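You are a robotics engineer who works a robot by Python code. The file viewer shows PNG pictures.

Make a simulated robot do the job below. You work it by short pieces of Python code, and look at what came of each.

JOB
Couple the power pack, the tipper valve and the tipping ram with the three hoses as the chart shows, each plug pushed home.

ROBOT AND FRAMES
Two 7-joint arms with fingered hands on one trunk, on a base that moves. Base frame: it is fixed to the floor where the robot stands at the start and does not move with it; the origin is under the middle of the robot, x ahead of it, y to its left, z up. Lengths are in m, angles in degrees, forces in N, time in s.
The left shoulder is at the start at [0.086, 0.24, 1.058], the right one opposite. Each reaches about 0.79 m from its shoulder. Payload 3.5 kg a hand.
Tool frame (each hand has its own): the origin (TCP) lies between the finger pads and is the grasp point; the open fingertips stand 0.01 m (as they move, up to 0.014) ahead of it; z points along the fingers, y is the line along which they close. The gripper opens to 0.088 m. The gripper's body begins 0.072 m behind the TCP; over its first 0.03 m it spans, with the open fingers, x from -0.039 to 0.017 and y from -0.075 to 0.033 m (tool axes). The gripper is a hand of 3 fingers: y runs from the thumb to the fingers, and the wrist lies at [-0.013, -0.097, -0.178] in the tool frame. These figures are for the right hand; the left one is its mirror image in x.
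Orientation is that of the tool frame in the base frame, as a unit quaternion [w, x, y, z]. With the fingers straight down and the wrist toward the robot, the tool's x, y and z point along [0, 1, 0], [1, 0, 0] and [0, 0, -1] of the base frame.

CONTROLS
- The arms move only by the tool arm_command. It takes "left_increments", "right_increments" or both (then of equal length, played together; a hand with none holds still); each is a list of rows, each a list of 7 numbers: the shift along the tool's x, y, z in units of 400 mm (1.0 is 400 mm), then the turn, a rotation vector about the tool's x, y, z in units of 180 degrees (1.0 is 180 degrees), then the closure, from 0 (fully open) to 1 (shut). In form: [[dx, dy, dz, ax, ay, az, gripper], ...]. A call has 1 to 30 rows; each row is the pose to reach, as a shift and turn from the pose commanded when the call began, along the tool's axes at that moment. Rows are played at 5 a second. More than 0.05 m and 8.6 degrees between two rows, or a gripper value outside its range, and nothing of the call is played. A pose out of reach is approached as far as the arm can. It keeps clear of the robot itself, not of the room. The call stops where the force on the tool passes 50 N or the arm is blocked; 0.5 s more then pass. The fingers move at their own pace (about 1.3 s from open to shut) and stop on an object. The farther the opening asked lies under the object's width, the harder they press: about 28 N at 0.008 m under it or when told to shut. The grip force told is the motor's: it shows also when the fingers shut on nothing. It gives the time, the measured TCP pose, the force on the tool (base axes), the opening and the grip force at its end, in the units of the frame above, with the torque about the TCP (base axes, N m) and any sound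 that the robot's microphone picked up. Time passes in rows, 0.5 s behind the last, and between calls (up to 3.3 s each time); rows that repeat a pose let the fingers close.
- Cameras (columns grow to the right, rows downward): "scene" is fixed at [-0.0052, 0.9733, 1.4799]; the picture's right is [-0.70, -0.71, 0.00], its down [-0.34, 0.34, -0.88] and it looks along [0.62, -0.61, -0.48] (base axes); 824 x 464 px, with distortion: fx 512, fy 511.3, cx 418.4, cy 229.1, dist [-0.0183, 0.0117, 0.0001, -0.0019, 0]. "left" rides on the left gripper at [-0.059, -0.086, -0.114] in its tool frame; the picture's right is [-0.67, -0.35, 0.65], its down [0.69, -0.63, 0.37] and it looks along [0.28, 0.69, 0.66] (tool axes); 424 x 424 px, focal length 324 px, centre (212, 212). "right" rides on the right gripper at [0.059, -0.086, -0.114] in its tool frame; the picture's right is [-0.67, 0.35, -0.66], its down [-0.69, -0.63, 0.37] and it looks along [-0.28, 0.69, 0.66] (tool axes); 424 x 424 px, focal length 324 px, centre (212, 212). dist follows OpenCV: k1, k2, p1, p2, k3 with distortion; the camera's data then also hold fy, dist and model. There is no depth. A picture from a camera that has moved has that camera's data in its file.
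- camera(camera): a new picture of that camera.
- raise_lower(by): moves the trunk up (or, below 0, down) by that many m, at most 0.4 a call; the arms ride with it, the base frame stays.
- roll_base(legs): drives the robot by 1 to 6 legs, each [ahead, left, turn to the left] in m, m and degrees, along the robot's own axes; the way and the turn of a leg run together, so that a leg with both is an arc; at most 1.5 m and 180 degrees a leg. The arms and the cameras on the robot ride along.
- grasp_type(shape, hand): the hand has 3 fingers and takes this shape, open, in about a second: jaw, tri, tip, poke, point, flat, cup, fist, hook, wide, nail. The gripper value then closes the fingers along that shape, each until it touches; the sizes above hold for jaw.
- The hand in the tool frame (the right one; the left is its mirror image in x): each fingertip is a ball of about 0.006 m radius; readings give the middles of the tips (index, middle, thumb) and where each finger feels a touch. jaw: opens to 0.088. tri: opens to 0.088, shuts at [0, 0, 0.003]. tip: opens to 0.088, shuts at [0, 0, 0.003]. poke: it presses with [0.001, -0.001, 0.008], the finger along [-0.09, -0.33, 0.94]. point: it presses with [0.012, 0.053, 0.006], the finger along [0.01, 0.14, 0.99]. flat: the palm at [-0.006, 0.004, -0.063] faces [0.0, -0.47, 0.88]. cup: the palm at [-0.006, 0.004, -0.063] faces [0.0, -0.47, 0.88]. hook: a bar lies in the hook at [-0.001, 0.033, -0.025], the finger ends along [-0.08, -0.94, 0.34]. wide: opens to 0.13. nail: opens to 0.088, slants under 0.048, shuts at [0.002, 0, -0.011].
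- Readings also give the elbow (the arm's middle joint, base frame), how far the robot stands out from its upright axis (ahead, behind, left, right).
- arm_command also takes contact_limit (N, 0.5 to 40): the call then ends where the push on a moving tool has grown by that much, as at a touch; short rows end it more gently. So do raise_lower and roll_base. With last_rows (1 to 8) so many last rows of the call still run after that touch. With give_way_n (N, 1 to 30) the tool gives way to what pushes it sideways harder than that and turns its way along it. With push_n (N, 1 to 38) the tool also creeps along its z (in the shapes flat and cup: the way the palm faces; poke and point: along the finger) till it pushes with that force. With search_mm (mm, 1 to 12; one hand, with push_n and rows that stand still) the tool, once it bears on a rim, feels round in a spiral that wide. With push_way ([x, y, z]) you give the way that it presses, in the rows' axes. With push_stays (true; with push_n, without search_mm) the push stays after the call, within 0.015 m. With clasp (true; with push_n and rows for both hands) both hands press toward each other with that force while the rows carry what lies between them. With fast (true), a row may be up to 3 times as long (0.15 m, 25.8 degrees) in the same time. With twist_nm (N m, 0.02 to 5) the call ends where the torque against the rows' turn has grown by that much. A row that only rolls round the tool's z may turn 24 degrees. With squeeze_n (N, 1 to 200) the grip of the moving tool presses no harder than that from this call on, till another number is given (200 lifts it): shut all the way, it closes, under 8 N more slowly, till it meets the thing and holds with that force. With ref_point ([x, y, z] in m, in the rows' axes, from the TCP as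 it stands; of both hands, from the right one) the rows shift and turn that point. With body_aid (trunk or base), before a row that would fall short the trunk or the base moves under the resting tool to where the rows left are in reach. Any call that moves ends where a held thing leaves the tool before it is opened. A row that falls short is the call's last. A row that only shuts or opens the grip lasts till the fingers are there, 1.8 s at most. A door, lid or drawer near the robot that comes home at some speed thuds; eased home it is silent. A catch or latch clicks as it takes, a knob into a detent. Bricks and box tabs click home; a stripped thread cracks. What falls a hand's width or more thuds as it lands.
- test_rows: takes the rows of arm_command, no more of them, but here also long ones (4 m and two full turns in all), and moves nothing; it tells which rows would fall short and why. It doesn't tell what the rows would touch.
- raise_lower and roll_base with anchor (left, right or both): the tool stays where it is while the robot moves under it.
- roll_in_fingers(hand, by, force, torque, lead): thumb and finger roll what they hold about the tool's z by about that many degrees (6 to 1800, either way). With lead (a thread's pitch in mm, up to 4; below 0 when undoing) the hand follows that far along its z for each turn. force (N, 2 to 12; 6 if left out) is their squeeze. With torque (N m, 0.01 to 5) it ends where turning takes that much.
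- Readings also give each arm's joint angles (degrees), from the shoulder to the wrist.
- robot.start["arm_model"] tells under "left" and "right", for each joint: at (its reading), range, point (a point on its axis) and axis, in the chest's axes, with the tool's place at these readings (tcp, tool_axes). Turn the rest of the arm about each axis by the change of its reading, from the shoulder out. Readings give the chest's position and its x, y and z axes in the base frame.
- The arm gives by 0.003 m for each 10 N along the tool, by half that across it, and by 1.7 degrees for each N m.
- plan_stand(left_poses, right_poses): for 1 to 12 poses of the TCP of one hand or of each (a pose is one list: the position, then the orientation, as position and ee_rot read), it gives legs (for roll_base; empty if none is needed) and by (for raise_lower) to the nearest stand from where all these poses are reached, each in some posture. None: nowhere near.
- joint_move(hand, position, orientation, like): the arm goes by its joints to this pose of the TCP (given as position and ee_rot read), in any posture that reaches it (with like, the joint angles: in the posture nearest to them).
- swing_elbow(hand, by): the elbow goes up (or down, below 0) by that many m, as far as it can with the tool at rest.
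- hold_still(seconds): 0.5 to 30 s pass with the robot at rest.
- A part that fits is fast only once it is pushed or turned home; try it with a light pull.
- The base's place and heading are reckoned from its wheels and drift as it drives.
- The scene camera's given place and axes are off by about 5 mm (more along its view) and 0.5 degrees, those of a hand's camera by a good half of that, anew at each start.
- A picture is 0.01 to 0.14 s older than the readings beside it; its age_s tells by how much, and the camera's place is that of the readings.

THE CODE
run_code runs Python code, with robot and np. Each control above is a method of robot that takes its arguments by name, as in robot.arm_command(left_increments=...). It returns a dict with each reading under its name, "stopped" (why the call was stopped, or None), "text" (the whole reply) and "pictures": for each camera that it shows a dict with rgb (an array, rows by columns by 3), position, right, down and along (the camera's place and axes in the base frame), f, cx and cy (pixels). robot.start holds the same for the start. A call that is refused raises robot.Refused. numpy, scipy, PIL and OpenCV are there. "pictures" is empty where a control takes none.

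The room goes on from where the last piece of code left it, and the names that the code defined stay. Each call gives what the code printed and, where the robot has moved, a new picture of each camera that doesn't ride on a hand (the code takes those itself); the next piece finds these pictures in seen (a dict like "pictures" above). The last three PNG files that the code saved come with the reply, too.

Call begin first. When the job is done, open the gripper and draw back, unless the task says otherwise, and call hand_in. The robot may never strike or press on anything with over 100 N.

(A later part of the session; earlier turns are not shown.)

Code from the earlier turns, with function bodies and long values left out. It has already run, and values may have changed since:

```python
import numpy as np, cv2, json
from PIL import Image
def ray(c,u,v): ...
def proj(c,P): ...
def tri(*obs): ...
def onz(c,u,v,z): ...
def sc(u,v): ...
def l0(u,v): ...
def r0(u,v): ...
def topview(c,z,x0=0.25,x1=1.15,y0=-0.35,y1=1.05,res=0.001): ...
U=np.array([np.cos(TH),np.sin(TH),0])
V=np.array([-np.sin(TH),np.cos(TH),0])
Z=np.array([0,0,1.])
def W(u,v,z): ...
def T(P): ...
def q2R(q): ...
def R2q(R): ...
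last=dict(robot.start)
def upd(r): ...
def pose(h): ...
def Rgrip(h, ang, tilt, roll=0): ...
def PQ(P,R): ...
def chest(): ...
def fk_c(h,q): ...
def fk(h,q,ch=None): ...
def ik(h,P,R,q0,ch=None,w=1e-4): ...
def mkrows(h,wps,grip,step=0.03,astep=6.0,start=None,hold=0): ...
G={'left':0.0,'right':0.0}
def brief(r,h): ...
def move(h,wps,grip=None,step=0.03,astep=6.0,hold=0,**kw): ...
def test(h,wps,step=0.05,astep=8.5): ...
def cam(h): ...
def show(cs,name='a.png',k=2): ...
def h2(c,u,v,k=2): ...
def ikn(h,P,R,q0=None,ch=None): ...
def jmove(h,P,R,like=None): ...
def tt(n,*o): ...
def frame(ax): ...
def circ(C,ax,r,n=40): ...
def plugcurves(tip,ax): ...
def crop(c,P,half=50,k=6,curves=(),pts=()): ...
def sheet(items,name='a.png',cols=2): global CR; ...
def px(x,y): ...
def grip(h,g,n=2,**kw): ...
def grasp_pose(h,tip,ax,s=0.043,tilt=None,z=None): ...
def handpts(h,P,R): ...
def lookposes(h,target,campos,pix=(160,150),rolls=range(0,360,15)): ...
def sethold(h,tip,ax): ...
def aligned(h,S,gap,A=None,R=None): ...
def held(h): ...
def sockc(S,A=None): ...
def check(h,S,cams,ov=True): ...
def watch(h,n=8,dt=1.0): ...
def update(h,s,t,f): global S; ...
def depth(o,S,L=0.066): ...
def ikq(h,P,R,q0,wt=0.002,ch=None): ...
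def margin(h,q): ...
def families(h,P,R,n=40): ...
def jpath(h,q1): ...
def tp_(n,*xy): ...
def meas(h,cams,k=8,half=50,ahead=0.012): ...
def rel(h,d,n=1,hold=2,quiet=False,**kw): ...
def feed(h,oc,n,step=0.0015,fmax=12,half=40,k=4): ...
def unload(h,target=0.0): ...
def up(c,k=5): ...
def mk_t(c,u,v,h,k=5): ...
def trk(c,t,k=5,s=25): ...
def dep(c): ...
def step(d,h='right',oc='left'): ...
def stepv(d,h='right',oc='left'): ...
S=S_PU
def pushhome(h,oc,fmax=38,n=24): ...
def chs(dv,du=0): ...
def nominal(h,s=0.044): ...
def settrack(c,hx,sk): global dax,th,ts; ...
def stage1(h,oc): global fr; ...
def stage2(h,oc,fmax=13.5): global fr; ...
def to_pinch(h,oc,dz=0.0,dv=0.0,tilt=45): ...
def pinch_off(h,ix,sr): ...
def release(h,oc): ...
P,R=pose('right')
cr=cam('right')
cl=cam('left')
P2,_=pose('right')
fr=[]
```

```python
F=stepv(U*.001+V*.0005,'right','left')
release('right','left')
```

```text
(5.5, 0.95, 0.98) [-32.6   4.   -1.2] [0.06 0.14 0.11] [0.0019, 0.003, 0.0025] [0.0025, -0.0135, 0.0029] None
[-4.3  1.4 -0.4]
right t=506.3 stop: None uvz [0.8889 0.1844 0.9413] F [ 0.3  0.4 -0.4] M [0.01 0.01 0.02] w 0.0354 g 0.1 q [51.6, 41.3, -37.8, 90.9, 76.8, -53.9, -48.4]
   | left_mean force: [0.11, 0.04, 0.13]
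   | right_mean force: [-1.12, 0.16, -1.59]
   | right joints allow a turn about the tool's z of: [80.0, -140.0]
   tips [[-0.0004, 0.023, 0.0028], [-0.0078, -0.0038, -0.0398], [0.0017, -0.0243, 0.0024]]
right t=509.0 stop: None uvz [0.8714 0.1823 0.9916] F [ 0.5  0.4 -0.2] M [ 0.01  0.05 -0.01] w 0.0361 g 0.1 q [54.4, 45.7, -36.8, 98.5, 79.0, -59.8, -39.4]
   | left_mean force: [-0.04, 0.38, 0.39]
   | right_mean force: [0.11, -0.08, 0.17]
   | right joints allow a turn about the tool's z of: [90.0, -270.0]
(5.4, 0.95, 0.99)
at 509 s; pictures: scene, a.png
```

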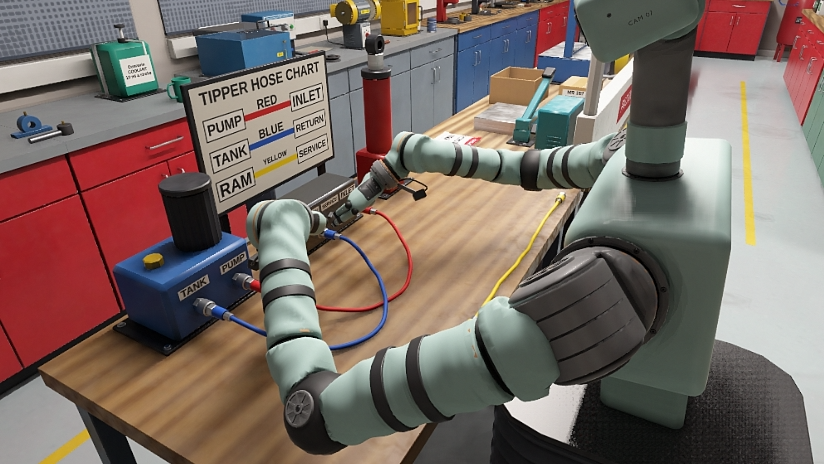

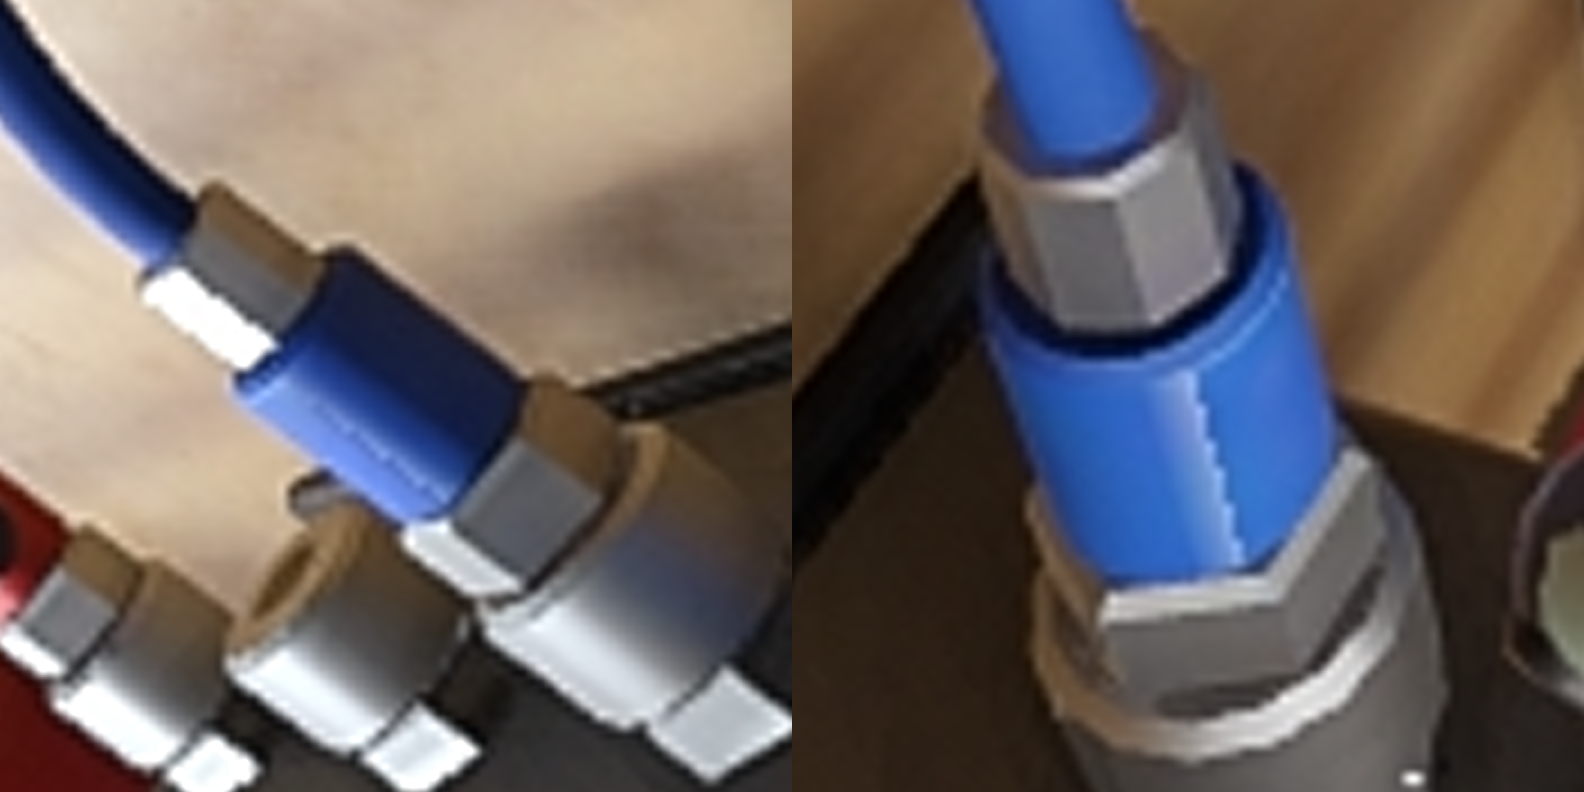

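```python
P,R=pose('right')
r=move('right',[(P+W(-.04,-.02,.06),R),(W(.72,0.03,1.08),Rgrip('right',-30,20))],step=.02,astep=5,hold=1)
r=upd(robot.grasp_type(shape='jaw',hand='right'));G['right']=0
P,R=pose('left');print(T(P),[T(R[:,i]) for i in range(3)],last['left_joint angles'])
r=move('left',[(P+W(-.04,.02,.05),R)],step=.02,astep=5,hold=0)
q,e=ikn('left',W(.72,.50,1.10),Rgrip('left',45,20));print(np.round(q),e)
```

```text
right t=512.2 stop: None uvz [0.7188 0.0304 1.0799] F [-1.   0.7  0.5] M [ 0.01  0.03 -0.01] w 0.0361 g 0.1 q [47.2, 88.0, -23.4, 125.7, 108.9, -72.0, 6.4]
   | right joints allow a turn about the tool's z of: [90.0, -90.0]
[0.8827 0.3029 1.0542] [array([-0.1081, -0.4307,  0.896 ]), array([-0.4805, -0.7664, -0.4264]), array([ 0.8703, -0.4766, -0.124 ])] [54.3, 29.6, -27.4, 91.3, 90.8, -59.3, -113.0]
left t=514.4 stop: None uvz [0.8433 0.3246 1.1026] F [0.1 0.9 0.2] M [ 0.01 -0.    0.  ] w 0.0106 g 0.2 q [54.1, 36.5, -25.0, 104.0, 92.0, -64.0, -100.5]
   | left joints allow a turn about the tool's z of: [260.0, -120.0]
[  53.   53.  -12.  129.  106. -126.   52.] 3.6918778134708525e-05
at 514 s; pictures: scene
```

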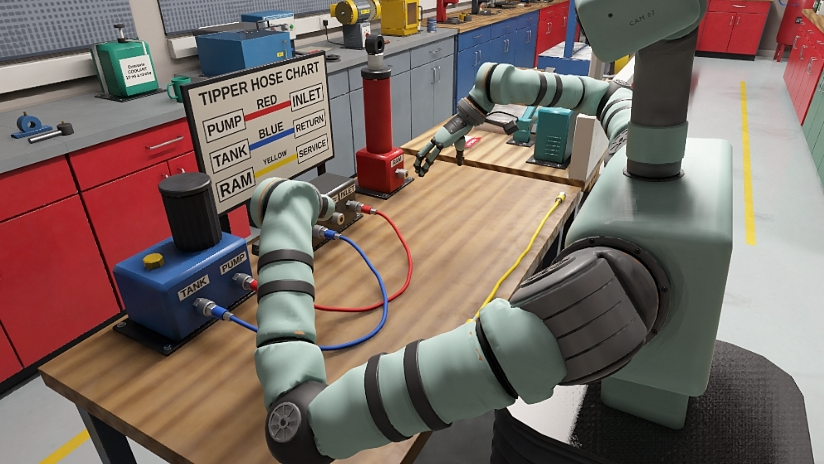

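```python
print([ (k,v) for k,v in last.items() if 'elbow' in k or 'stands' in k or 'robot x' in k])
print('elbows',T(last['left_elbow']),T(last['right_elbow']))
for dv,du in [(-.35,-.155),(-.31,-.155),(-.35,-.18)]:
    ch=chs(dv,du)
    for nm,P,R in [('pick',W(.543,-.352,.892),Rgrip('right',-90,20)),('v0',W(.543,-.44,1.0),Rgrip('right',-90,0)),('mid',W(.70,-.28,.95),Rgrip('right',-45,20))]:
        q,e=ikn('right',P,R,ch=ch);pts=fk('right',q,ch)[2]
        hp=np.array([T(x) for x in handpts('right',P,R)])
        print(dv,du,nm,np.round(q),round(e,4),'elb',np.round(T(pts[3]),2),'hand',np.round(hp.min(0),2),np.round(hp.max(0),2))
for dv,du in [(-.28,0),(-.25,0),(-.22,0),(-.25,-.03)]:
    ch=chs(dv,du)
    for nm,P,R in [('ins',W(.895,-.2,.94),Rgrip('right',0,20)),('pinch',W(.89,-.2,.94),Rgrip('right',0,45))]:
        q,e=ikn('right',P,R,ch=ch);pts=fk('right',q,ch)[2]
        print(dv,du,nm,np.round(q),round(e,4),'elb',np.round(T(pts[3]),2))
```

```text
[('left_elbow', [0.3457, 0.792, 1.0354]), ('right_elbow', [0.4739, -0.094, 1.1942]), ('robot x, y, heading', [0.1685, 0.3607, 16.7]), ('stands out', [0.594, 0.25, 0.44, 0.59])]
elbows [0.5599 0.6583 1.0354] [ 0.4265 -0.227   1.1942]
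-0.35 -0.155 pick [  36.   67.  -45.  130.   60. -109.   92.] 0.0001 elb [ 0.3  -0.55  1.07] hand [ 0.43 -0.36  0.88] [ 0.6  -0.24  1.08]
-0.35 -0.155 v0 [  13.   60.   13.  124.   91. -109.   62.] 0.0001 elb [ 0.22 -0.56  1.03] hand [ 0.43 -0.5   0.99] [ 0.6  -0.36  1.18]
-0.35 -0.155 mid [ 56.  57. -43.  98.  74. -71.  18.] 0.0 elb [ 0.38 -0.5   1.09] hand [ 0.56 -0.35  0.94] [ 0.75 -0.21  1.14]
-0.31 -0.155 pick [ 29.  72. -38. 129.  58. -99.  84.] 0.0001 elb [ 0.27 -0.53  1.08] hand [ 0.43 -0.36  0.88] [ 0.6  -0.24  1.08]
-0.31 -0.155 v0 [  11.   59.   20.  119.   92. -109.   53.] 0.0001 elb [ 0.21 -0.52  1.02] hand [ 0.43 -0.5   0.99] [ 0.6  -0.36  1.18]
-0.31 -0.155 mid [ 53.  61. -40.  97.  78. -68.  11.] 0.0 elb [ 0.36 -0.48  1.09] hand [ 0.56 -0.35  0.94] [ 0.75 -0.21  1.14]
-0.35 -0.18 pick [  39.   65.  -45.  125.   60. -107.   89.] 0.0001 elb [ 0.29 -0.54  1.07] hand [ 0.43 -0.36  0.88] [ 0.6  -0.24  1.08]
-0.35 -0.18 v0 [  18.   65.    7.  119.   89. -102.   60.] 0.0001 elb [ 0.21 -0.57  1.05] hand [ 0.43 -0.5   0.99] [ 0.6  -0.36  1.18]
-0.35 -0.18 mid [ 59.  54. -45.  91.  76. -69.  13.] 0.0 elb [ 0.37 -0.49  1.09] hand [ 0.56 -0.35  0.94] [ 0.75 -0.21  1.14]
-0.28 0 ins [ 62.  46. -37.  65. 116. -81. -56.] 0.0 elb [ 0.57 -0.38  1.08]
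-0.28 0 pinch [ 50.  56. -41.  88.  98. -46. -68.] 0.0 elb [ 0.52 -0.43  1.07]
-0.25 0 ins [ 61.  47. -35.  62. 118. -84. -59.] 0.0 elb [ 0.57 -0.36  1.09]
-0.25 0 pinch [ 48.  57. -37.  86. 104. -48. -74.] 0.0 elb [ 0.51 -0.41  1.07]
-0.22 0 ins [ 60.  48. -32.  59. 120. -87. -62.] 0.0 elb [ 0.56 -0.33  1.09]
-0.22 0 pinch [ 45.  58. -33.  83. 109. -52. -80.] 0.0 elb [ 0.5  -0.39  1.07]
-0.25 -0.03 ins [ 67.  41. -34.  48. 118. -86. -65.] 0.0001 elb [ 0.56 -0.32  1.1 ]
-0.25 -0.03 pinch [ 52.  53. -37.  76. 107. -51. -79.] 0.0 elb [ 0.5  -0.39  1.07]
at 514 s; pictures: none, as the robot has not moved
```

```python
r=upd(robot.roll_base(legs=[[-.17,0,0],[0,-.31,0]]));brief(r,'right');brief(r,'left')
b=r['robot x, y, heading'];print(b,T(np.array([b[0],b[1],0])))
cl=cam('left');cr=cam('right');show([cl,cr])
```

```text
right t=520.1 stop: None uvz [ 0.5441 -0.2824  1.08  ] F [ 0.5 -0.1 -0.5] M [0.01 0.02 0.01] w 0.0807 g 0.0 q [47.2, 88.0, -23.4, 125.6, 108.8, -72.0, 6.4]
left t=520.1 stop: None uvz [0.6675 0.0117 1.1036] F [-0.2 -0.4  0.1] M [ 0.02 -0.02 -0.03] w 0.0106 g 0.0 q [54.2, 36.5, -25.0, 104.0, 92.1, -64.0, -100.5]
[0.0938, 0.0103, 16.7] [ 0.0928 -0.0173  0.    ]
at 520 s; pictures: scene, a.png
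```

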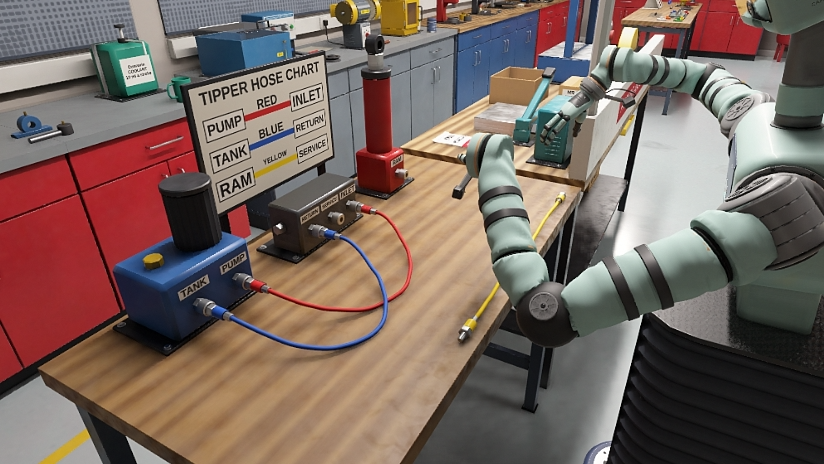

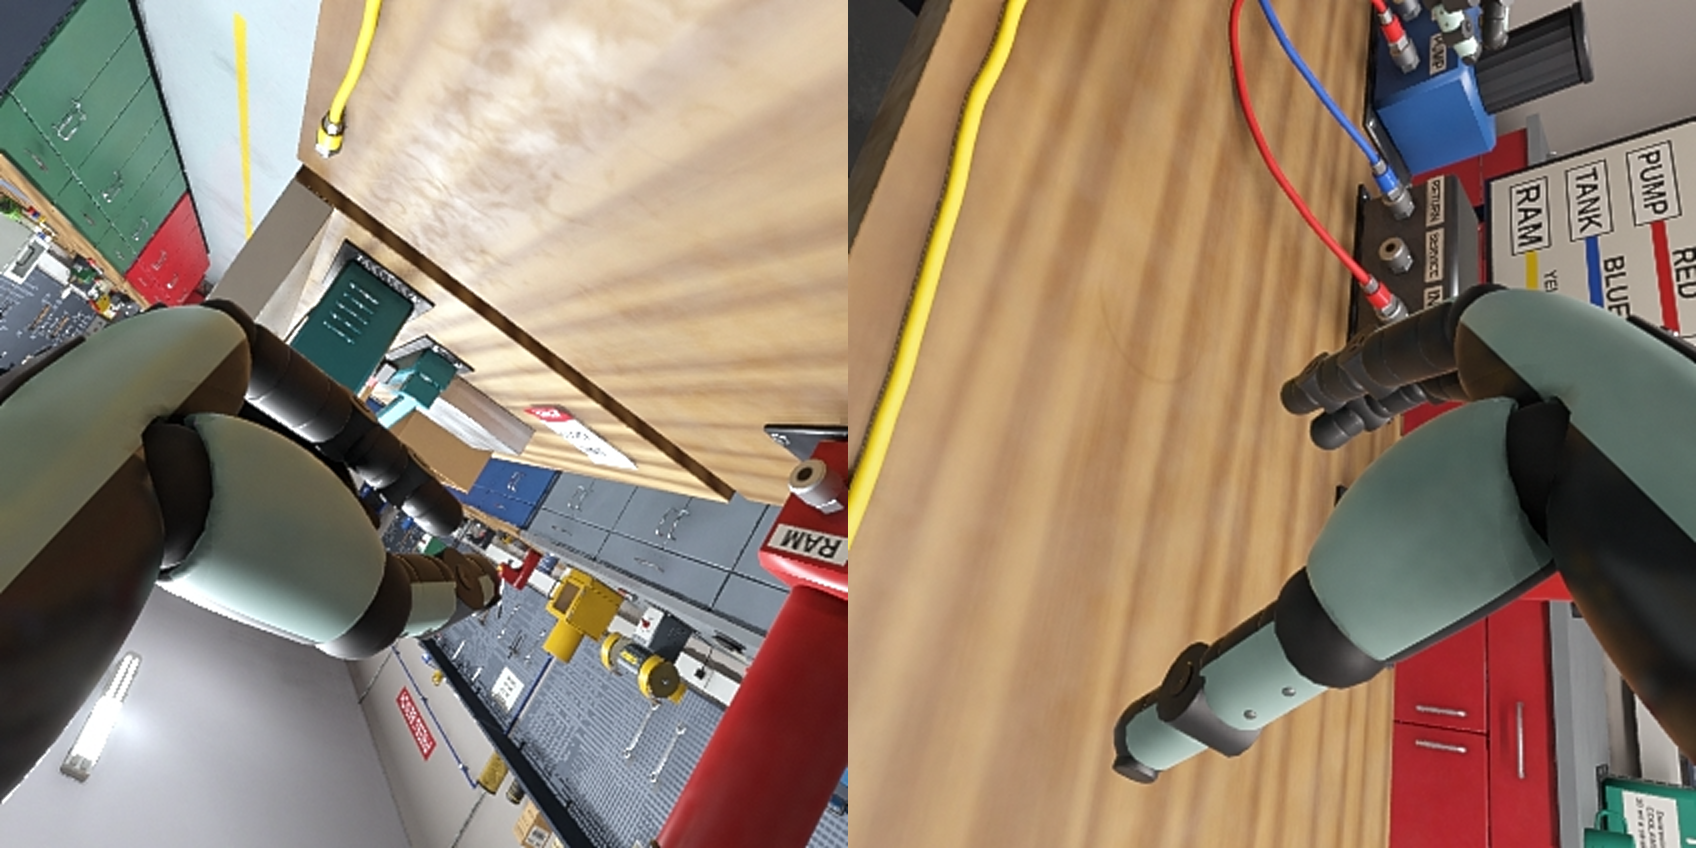

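```python
sc=seen['scene']
Xp=tt('plug',h2(cl,331,137),(sc,560,197));print(T(onz(*h2(cl,331,137),0.89)) if True else '')
Sr=tt('ram',h2(cl,806,474),(sc,404,173.5))
r=move('right',[(W(.55,-.33,1.04),Rgrip('right',-60,15)),(W(.55,-.37,1.0),Rgrip('right',-90,0))],grip=0.6,step=.012,astep=4,hold=1);print(T(r['right_elbow']))
c1=cam('right');show([c1,cam('left')])
```

```text
plug [ 0.5409 -0.3595  0.8855] [2.4 2.4]
[ 0.542  -0.3547  0.89  ]
ram [ 0.941  -0.2055  0.932 ] [3.9 3.9]
right t=526.4 stop: None uvz [ 0.548  -0.3683  1.0015] F [ 0.2  0.7 -0.2] M [-0.01 -0.02 -0.02] w 0.0353 g 0.1 q [35.2, 95.1, -29.7, 124.6, 84.2, -68.5, 70.5]
   | right joints allow a turn about the tool's z of: [60.0, -110.0]
[ 0.2164 -0.5492  1.2058]
at 526 s; pictures: scene, a.png
```

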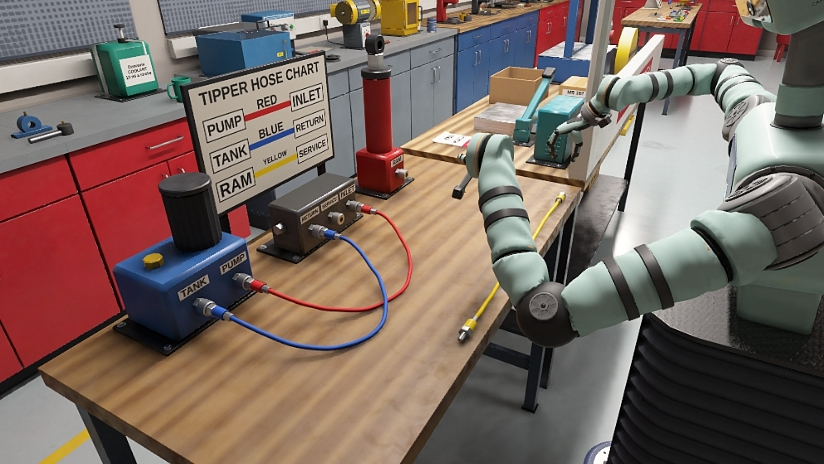

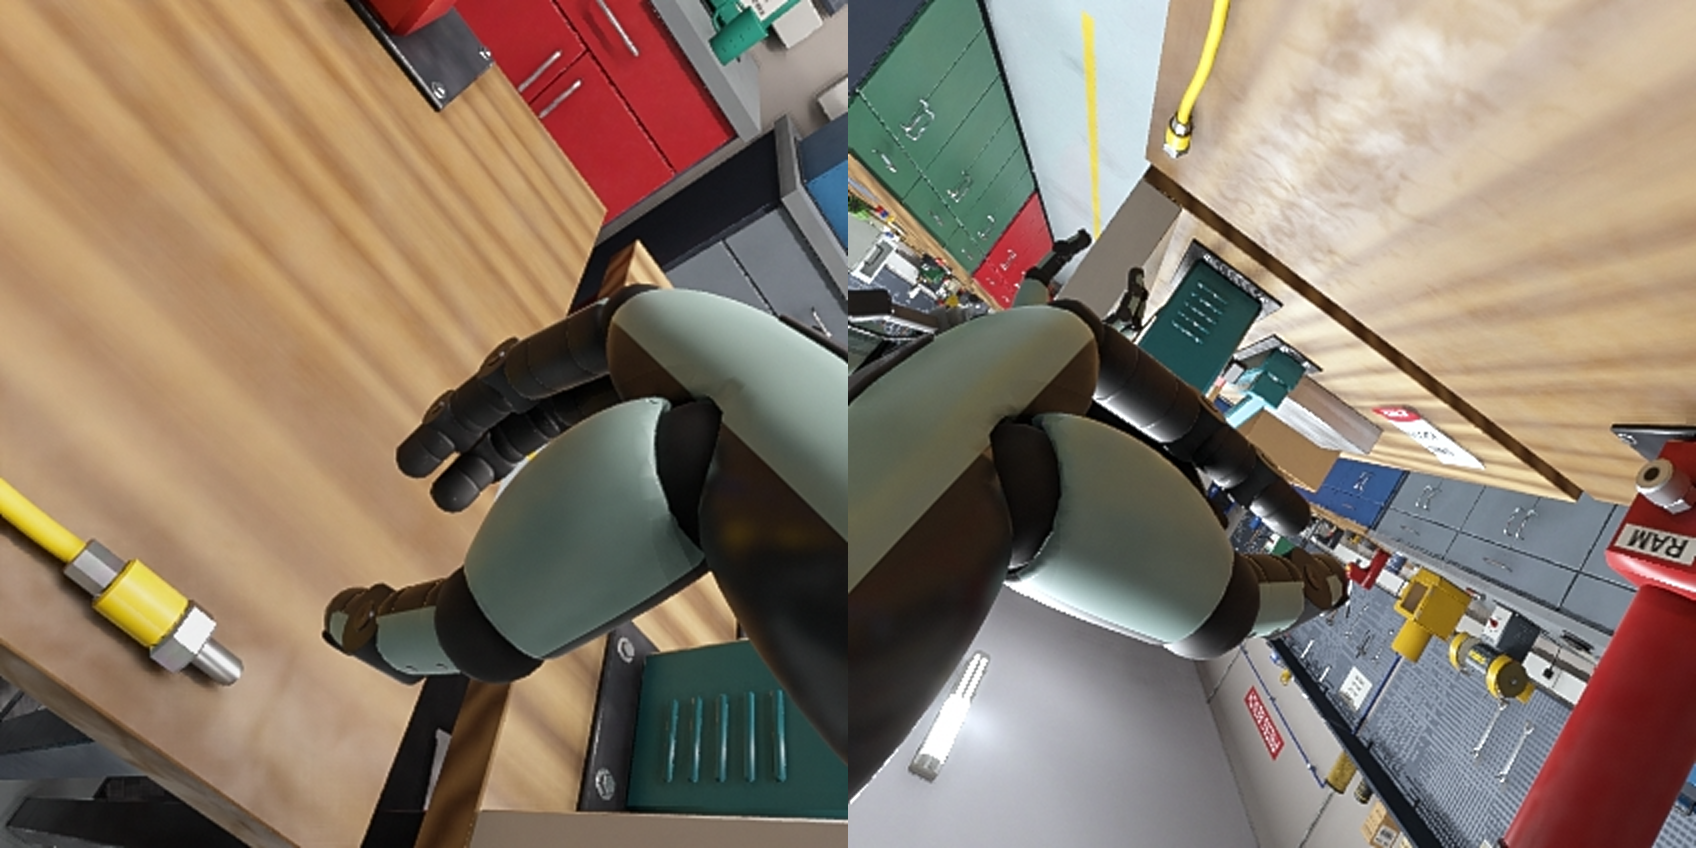

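```python
X=onz(*h2(c1,150,610),0.89);print(T(X))
r=move('right',[(W(.52,-.33,.97),Rgrip('right',-90,20))],step=.012,astep=4,hold=1);print(T(r['right_elbow']))
c2=cam('right');sheet([crop(c1,X,80,5),crop(c2,X,80,5)])
```

```text
[ 0.5434 -0.3516  0.89  ]
right t=528.5 stop: None uvz [ 0.5203 -0.3286  0.969 ] F [-0.4 -0.3 -0.4] M [ 0.02  0.   -0.01] w 0.0353 g 0.0 q [46.9, 79.9, -44.0, 136.1, 76.4, -108.5, 94.6]
   | right joints allow a turn about the tool's z of: [30.0, -150.0]
[ 0.2768 -0.5334  1.1502]
at 529 s; pictures: scene, a.png
```

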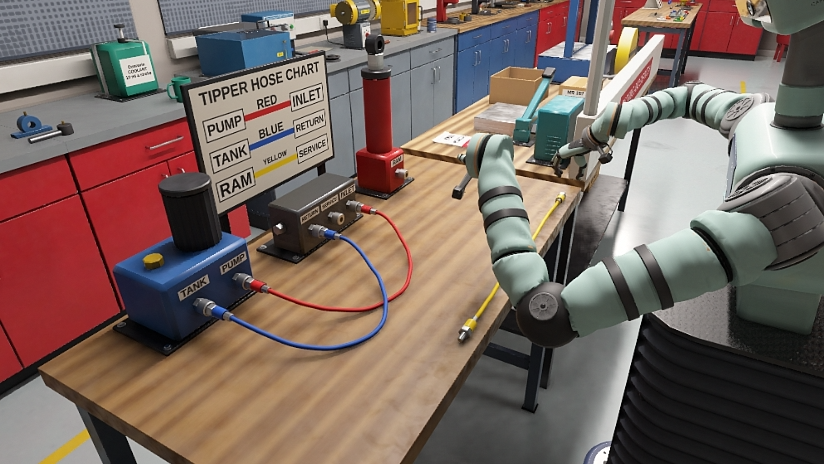

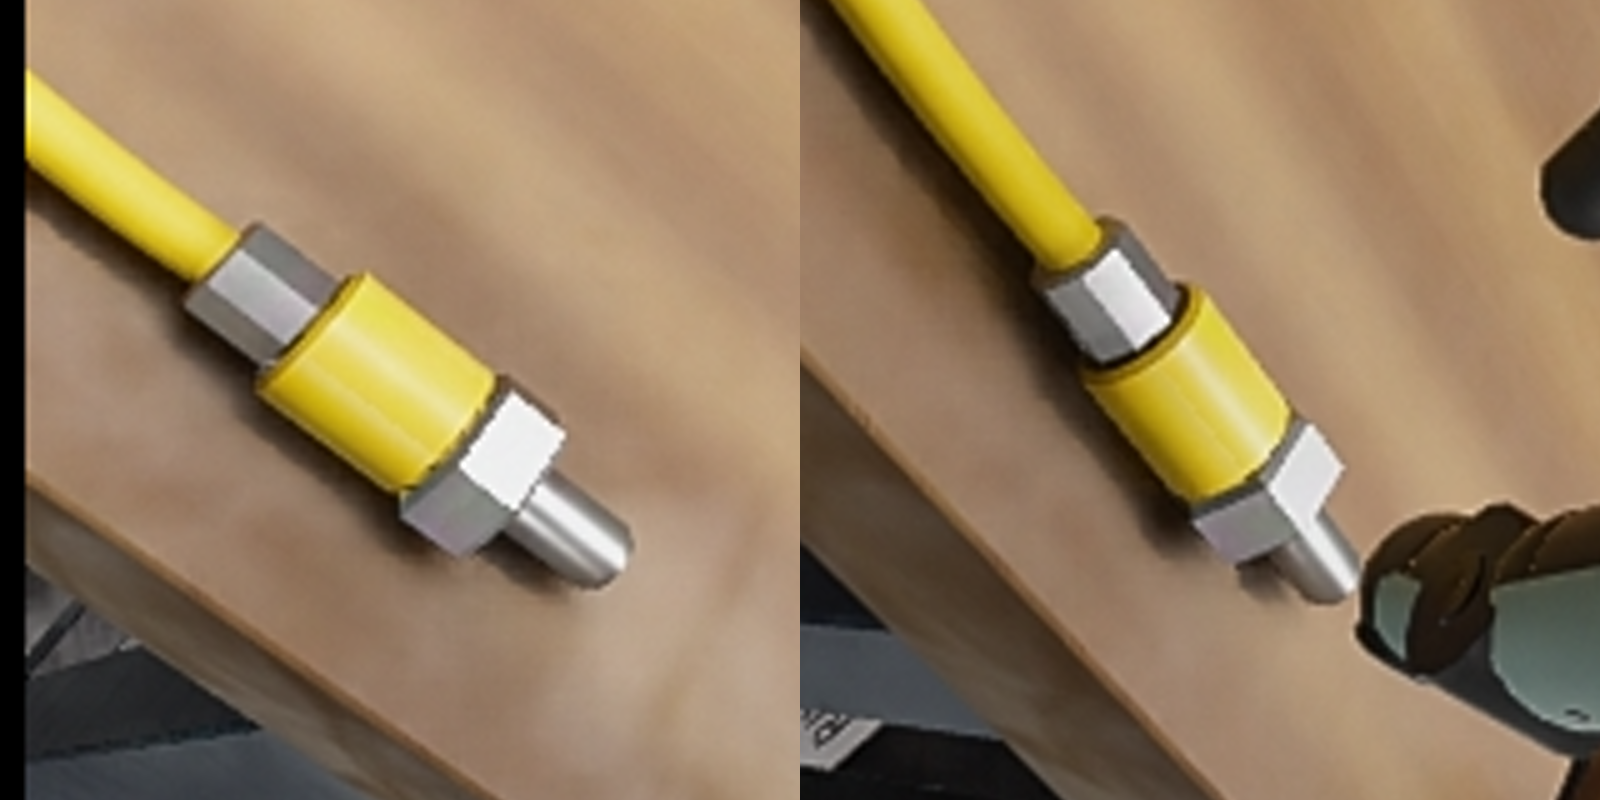

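```python
tip=tp_('tip',(613,568),(1339,585));fe=tp_('ferr',(216,261),(1072,253))
ax=(tip-fe)/np.linalg.norm(tip-fe);print(T(ax),np.linalg.norm(tip-fe))
print(T(onz(*px(613,568),0.891)),T(onz(*px(1339,585),0.891)),T(onz(*px(216,261),0.888)),T(onz(*px(1072,253),0.888)))
Pg,Rg=grasp_pose('right',tip,ax,s=0.044,z=0.890);print(T(Pg))
r=move('right',[(Pg+Z*.025,Rg)],step=.012,astep=4,hold=1)
c3=cam('right');P,R=pose('right');sheet([crop(c3,P,100,4,pts=[tip,fe,tip-ax*.044]),crop(cam('left'),P,40,10,pts=[tip,fe,tip-ax*.044])])
```

```text
tip [ 0.5427 -0.39    0.8898] [0.2 0.2]
ferr [ 0.5428 -0.322   0.8894] [0.7 0.7]
[-0.0012 -1.      0.0057] 0.06798814923430968
[ 0.5425 -0.3895  0.891 ] [ 0.5417 -0.389   0.891 ] [ 0.544  -0.3218  0.888 ] [ 0.543 -0.323  0.888]
[ 0.5428 -0.345   0.8928]
right t=530.1 stop: None uvz [ 0.5444 -0.3453  0.9179] F [-0.1 -0.6 -0.1] M [-0.01  0.01  0.  ] w 0.0353 g 0.1 q [41.2, 75.9, -46.3, 128.2, 63.5, -99.3, 87.6]
   | right joints allow a turn about the tool's z of: [40.0, -300.0]
at 530 s; pictures: scene, a.png
```

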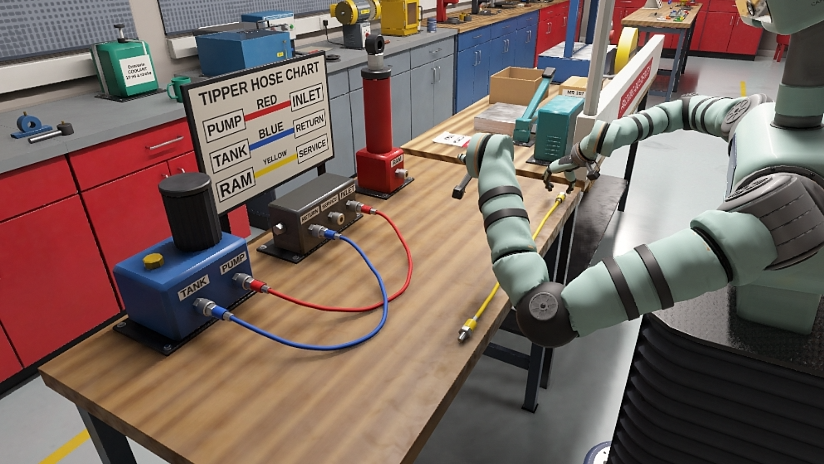

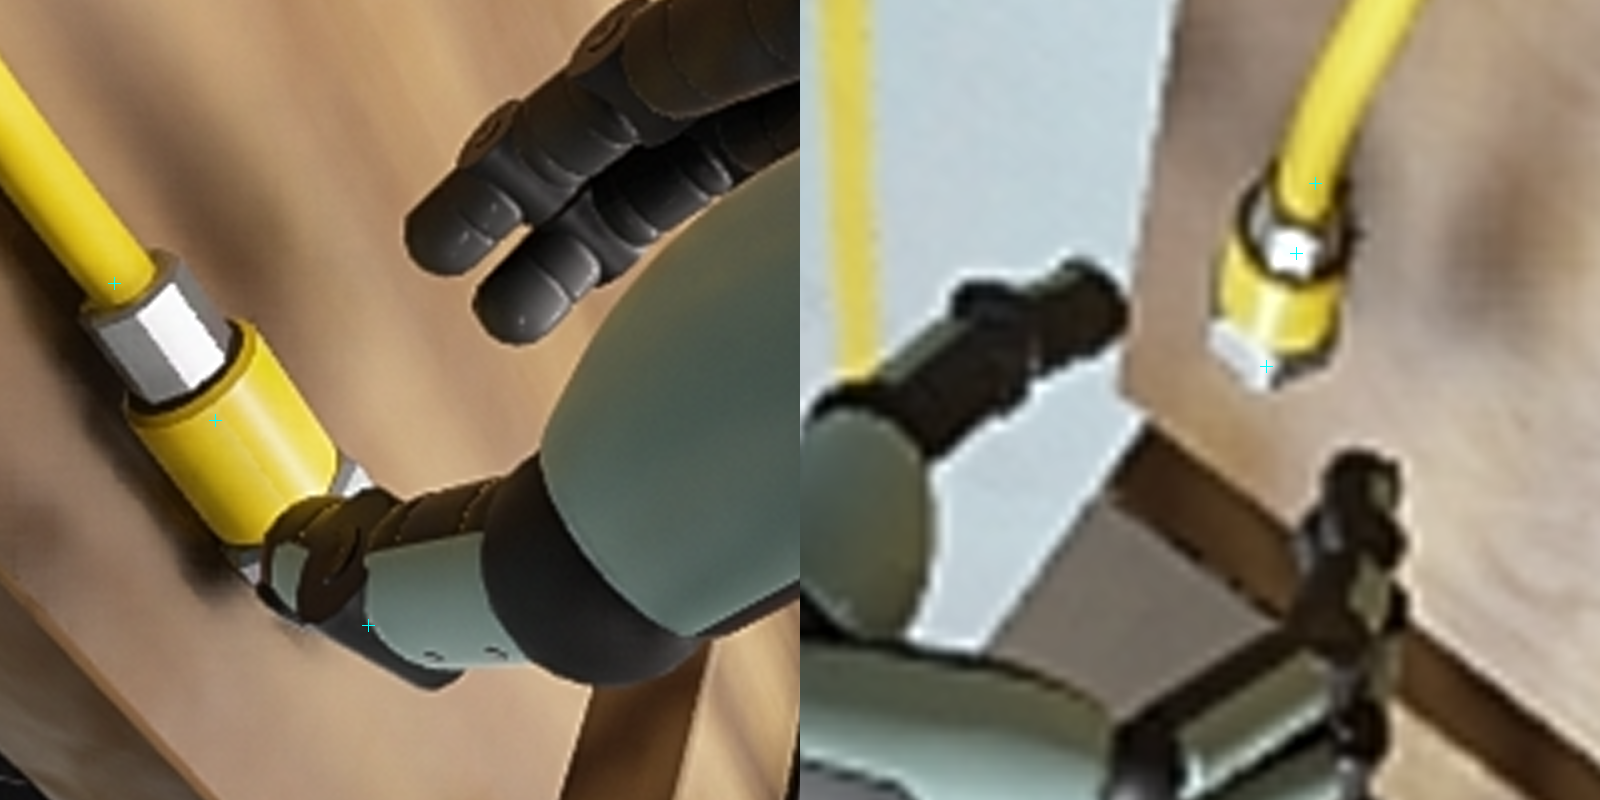

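```python
r=move('right',[(Pg,Rg)],step=.005,astep=4,hold=1,contact_limit=3)
r=grip('right',1.0,3,squeeze_n=14)
c3=cam('right')
r=rel('right',Z*.04+U*.01,5,hold=2)
c4=cam('right');P,R=pose('right');sheet([crop(c3,Pg,100,4),crop(c4,P,100,4)]);print(r['right_fingertips'])
```

```text
right t=531.6 stop: None uvz [ 0.5428 -0.3467  0.8941] F [-0.7 -0.2  1.1] M [-0.01  0.   -0.04] w 0.0353 g 0.0 q [38.7, 74.0, -47.8, 126.5, 58.5, -96.9, 87.2]
   | right joints allow a turn about the tool's z of: [40.0, -300.0]
right t=533.4 stop: None uvz [ 0.5429 -0.3466  0.8942] F [-0.7 -0.1 -0.4] M [-0.01  0.01 -0.03] w 0.0141 g 13.7 q [38.7, 74.0, -47.8, 126.5, 58.5, -96.9, 87.2]
   | left_mean force: [-0.08, -0.17, -0.08]
   | right_mean force: [0.1, -0.02, 0.13]
   | right_touch: [[0.0057, 0.0092, 0.0032], [-0.0101, 0.0082, 0.003], [0.0003, -0.0111, 0.0017]]
   | right joints allow a turn about the tool's z of: [40.0, -300.0]
   tips [[0.0044, 0.0124, 0.0035], [-0.01, 0.0114, 0.003], [0.0003, -0.0147, 0.0022]]
right t=534.9 stop: None uvz [ 0.5515 -0.3455  0.9334] F [ 0.5 -0.3 -1.3] M [-0.02 -0.    0.  ] w 0.0138 g 14.4 q [43.1, 76.1, -45.1, 127.5, 66.5, -100.3, 86.5]
   | left_mean force: [-0.02, 0.04, -0.46]
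   | right_mean force: [-0.29, 0.02, -0.53]
   | right_touch: [[0.0052, 0.0086, 0.0032], [-0.01, 0.0086, 0.0033], [-0.0003, -0.0098, 0.0017]]
   | right joints allow a turn about the tool's z of: [40.0, -300.0]
[[0.0052, 0.0116, 0.0033], [-0.01, 0.0114, 0.003], [0.0003, -0.0147, 0.0022]]
at 535 s; pictures: scene, a.png
```

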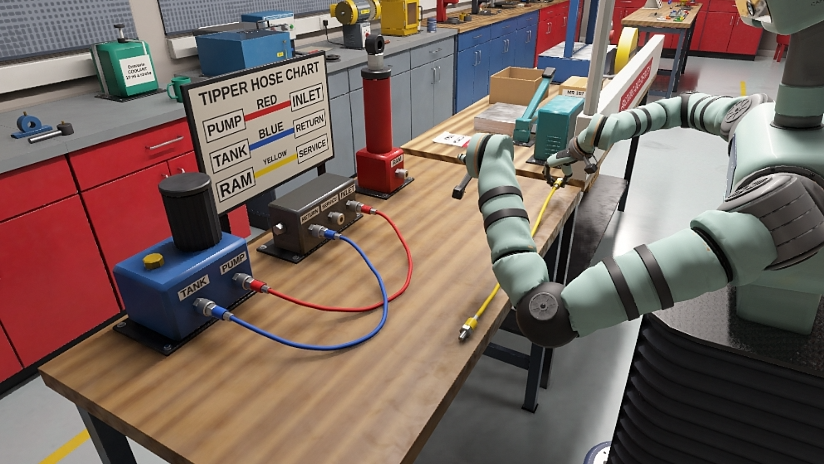

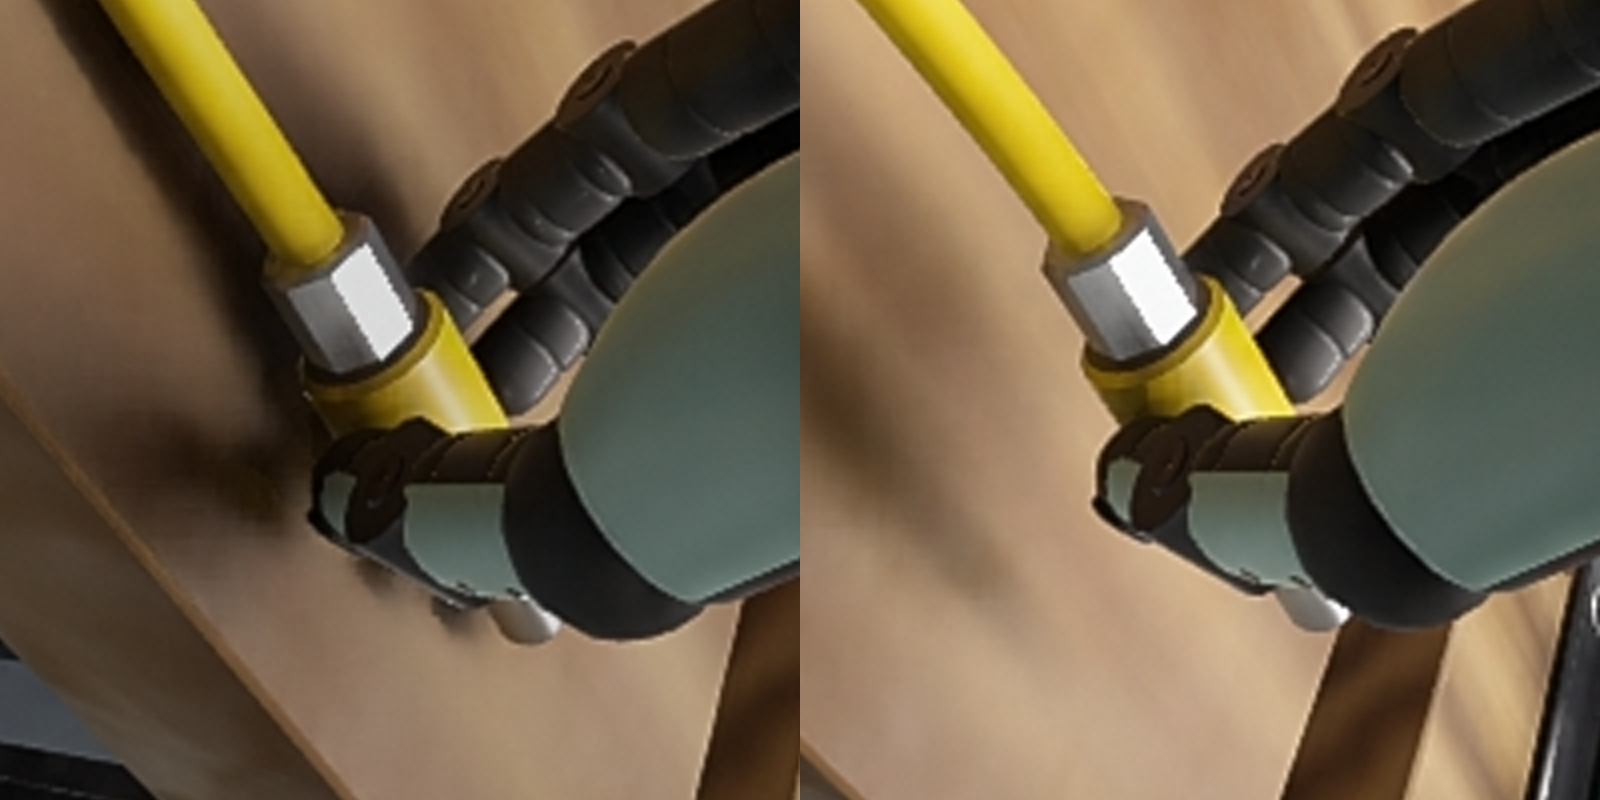

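```python
r=move('right',[(W(.63,-.35,.945),Rgrip('right',-80,20)),(W(.72,-.33,.945),Rgrip('right',-55,20))],step=.012,astep=4,hold=1);print(T(r['right_elbow']),r['right_fingertips'])
show([cam('left'),cam('right')])
```

```text
right t=538.6 stop: None uvz [ 0.7202 -0.3317  0.9453] F [-0.6 -0.  -0.4] M [ 0.01 -0.   -0.02] w 0.0135 g 14.3 q [56.4, 61.0, -44.2, 86.3, 75.8, -65.1, 13.3]
   | right_touch: [[0.0051, 0.0082, 0.0029], [-0.0101, 0.0082, 0.0031], [-0.0003, -0.0109, 0.0019]]
   | right joints allow a turn about the tool's z of: [150.0, -80.0]
[ 0.3515 -0.471   1.1076] [[0.0052, 0.0116, 0.0033], [-0.01, 0.0114, 0.003], [0.0003, -0.0147, 0.0022]]
at 539 s; pictures: scene, a.png
```

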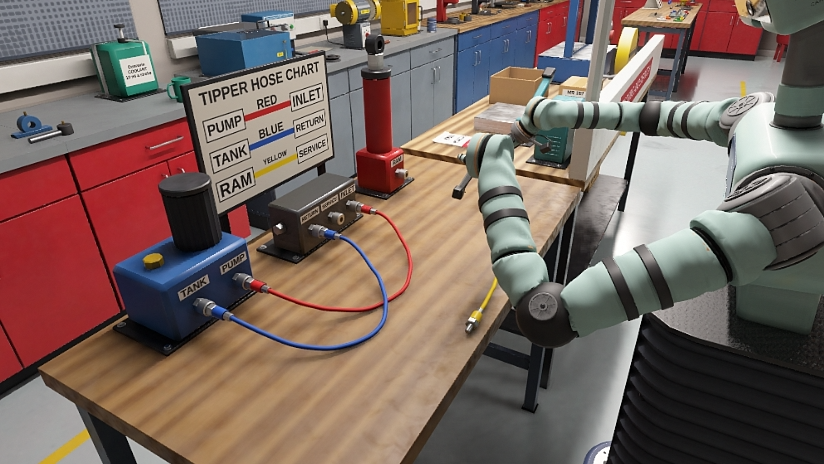

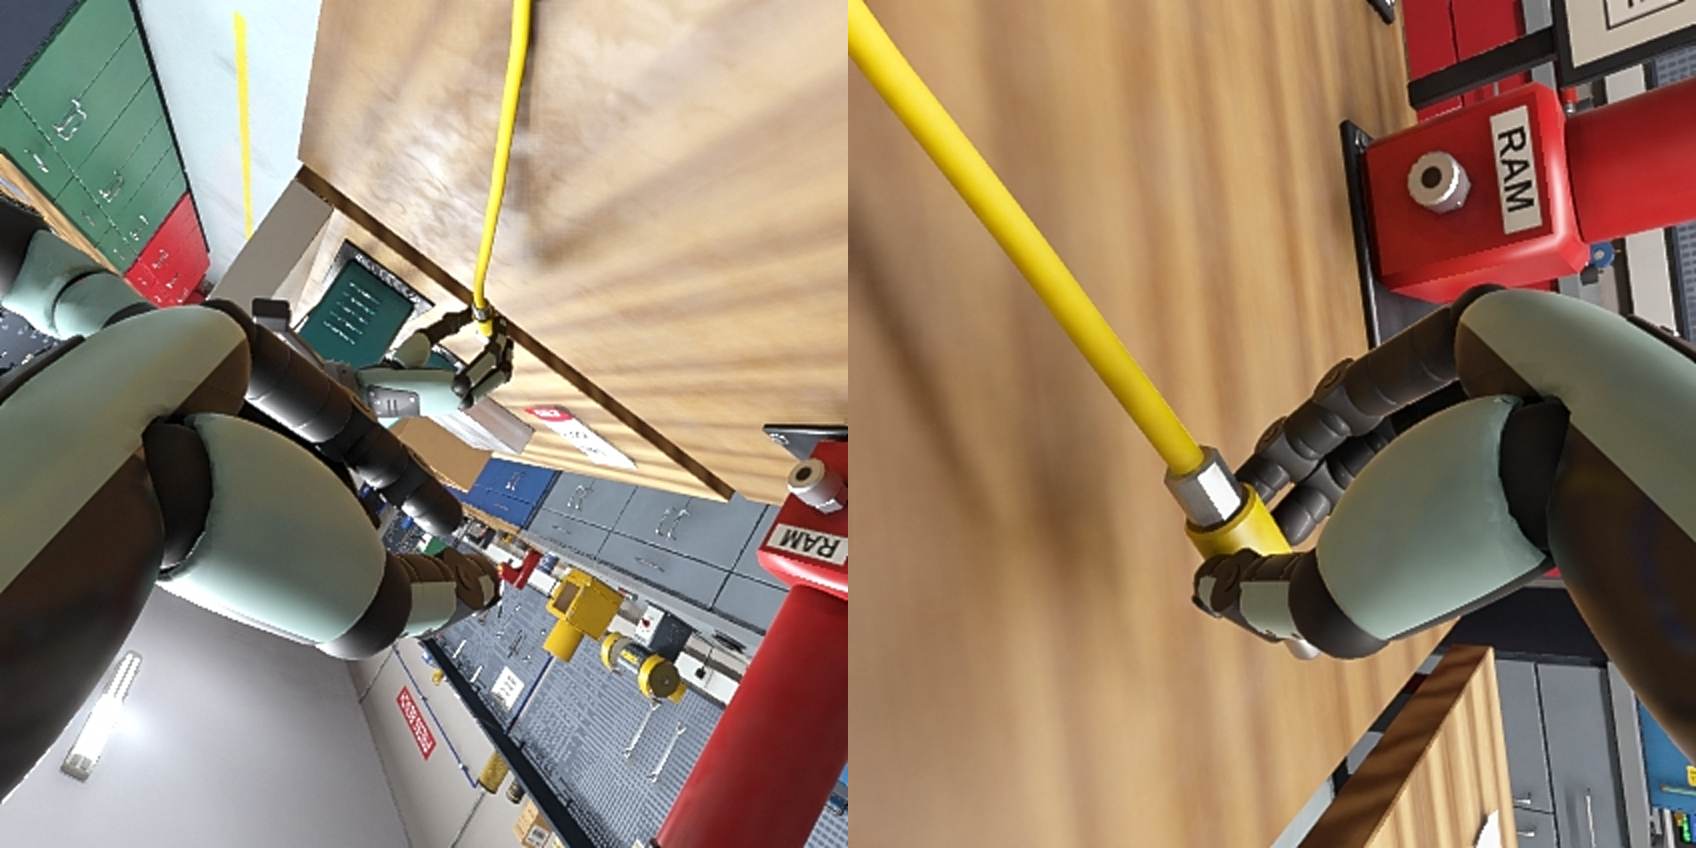

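```python
cl=cam('left');cr=cam('right')
Sr=tt('ram',h2(cl,806,474),h2(cr,584,178))
r=upd(robot.roll_base(legs=[[0,.067,0]],anchor='right'));brief(r,'right');print(T(r['right_elbow']))
r=upd(robot.roll_base(legs=[[.09,0,0]]));brief(r,'right');brief(r,'left');print(T(r['right_elbow']),r['right_fingertips'])
b=r['robot x, y, heading'];print(b,T(np.array([b[0],b[1],0])))
```

```text
ram [ 0.9299 -0.1933  0.9418] [1.1 1.1]
right t=540.6 stop: None uvz [ 0.72  -0.328  0.944] F [ 0.4 -0.2 -0.6] M [-0.   -0.01 -0.02] w 0.0134 g 13.9 q [53.7, 65.4, -41.3, 80.0, 83.9, -61.0, -0.5]
   | right_touch: [[0.0051, 0.0086, 0.0033], [-0.0097, 0.0085, 0.0036], [-0.0011, -0.0106, 0.0025]]
[ 0.3331 -0.4215  1.1168]
right t=542.3 stop: None uvz [ 0.8099 -0.3285  0.9445] F [-0.2 -1.  -1.4] M [-0.02 -0.   -0.03] w 0.0138 g 13.8 q [53.6, 65.5, -41.3, 80.4, 83.8, -61.0, -0.2]
   | right_touch: [[0.0055, 0.0081, 0.003], [-0.0091, 0.0082, 0.003], [0.0003, -0.0111, 0.0017]]
left t=542.3 stop: None uvz [0.758  0.0819 1.1023] F [ 0.9  0.2 -0.3] M [-0.   -0.01  0.  ] w 0.0106 g 0.0 q [54.1, 36.6, -25.0, 104.4, 92.0, -64.0, -100.2]
   | right_touch: [[0.0055, 0.0081, 0.003], [-0.0091, 0.0082, 0.003], [0.0003, -0.0111, 0.0017]]
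[ 0.4237 -0.4209  1.1164] [[0.0052, 0.0116, 0.0033], [-0.0091, 0.0112, 0.0023], [0.0006, -0.0141, 0.0022]]
[0.16, 0.1042, 17.1] [0.1833 0.0535 0.    ]
at 542 s; pictures: scene
```

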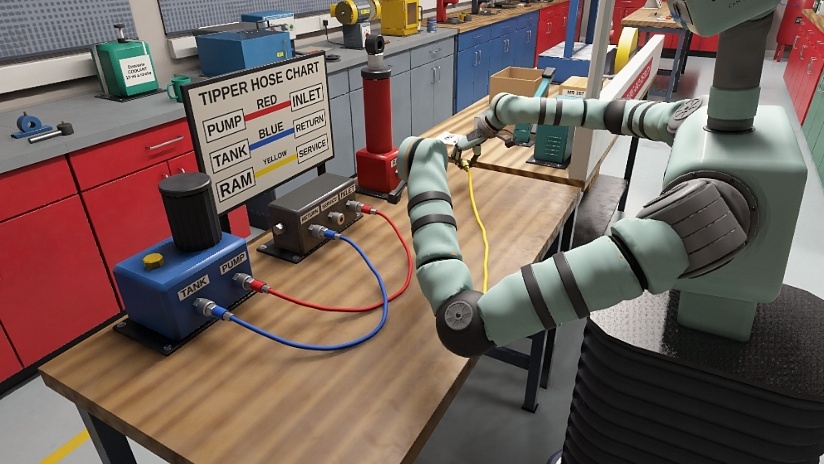

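```python
r=upd(robot.roll_base(legs=[[.06,0,0]]));brief(r,'right');print(T(r['right_elbow']),r['right_fingertips'])
b=r['robot x, y, heading'];print(b,T(np.array([b[0],b[1],0])))
r=move('right',[(W(.855,-.27,.945),Rgrip('right',-25,20))],step=.012,astep=4,hold=1);print(T(r['right_elbow']),r['right_fingertips'])
s1=cam('scene');Image.fromarray(cv2.resize(s1['rgb'][130:400,300:640],None,fx=3,fy=3,interpolation=cv2.INTER_CUBIC)).save('a.png')
```

```text
right t=544.0 stop: None uvz [ 0.8707 -0.3271  0.943 ] F [-0.3 -0.1 -0.8] M [-0.01 -0.02 -0.02] w 0.014 g 13.6 q [53.7, 65.5, -41.3, 80.4, 83.8, -61.0, -0.3]
   | right_touch: [[0.0055, 0.0088, 0.0032], [-0.0089, 0.008, 0.0025], [0.001, -0.0111, 0.0019]]
[ 0.4822 -0.4196  1.1157] [[0.0052, 0.0116, 0.0033], [-0.0091, 0.0112, 0.0023], [0.0009, -0.0141, 0.0027]]
[0.2156, 0.1202, 17.1] [0.2411 0.0528 0.    ]
right t=546.3 stop: None uvz [ 0.8542 -0.2698  0.9472] F [-0.1 -0.2 -1.4] M [ 0.   -0.02  0.03] w 0.0131 g 13.8 q [52.7, 62.2, -37.0, 78.9, 106.3, -66.0, -36.4]
   | right_touch: [[0.0047, 0.0079, 0.0032], [-0.009, 0.0081, 0.0024], [-0.0004, -0.0105, 0.003]]
   | right joints allow a turn about the tool's z of: [200.0, -200.0]
[ 0.4898 -0.41    1.1028] [[0.0052, 0.0116, 0.0033], [-0.0091, 0.0112, 0.0023], [0.0002, -0.014, 0.003]]
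at 546 s; pictures: scene, a.png
```

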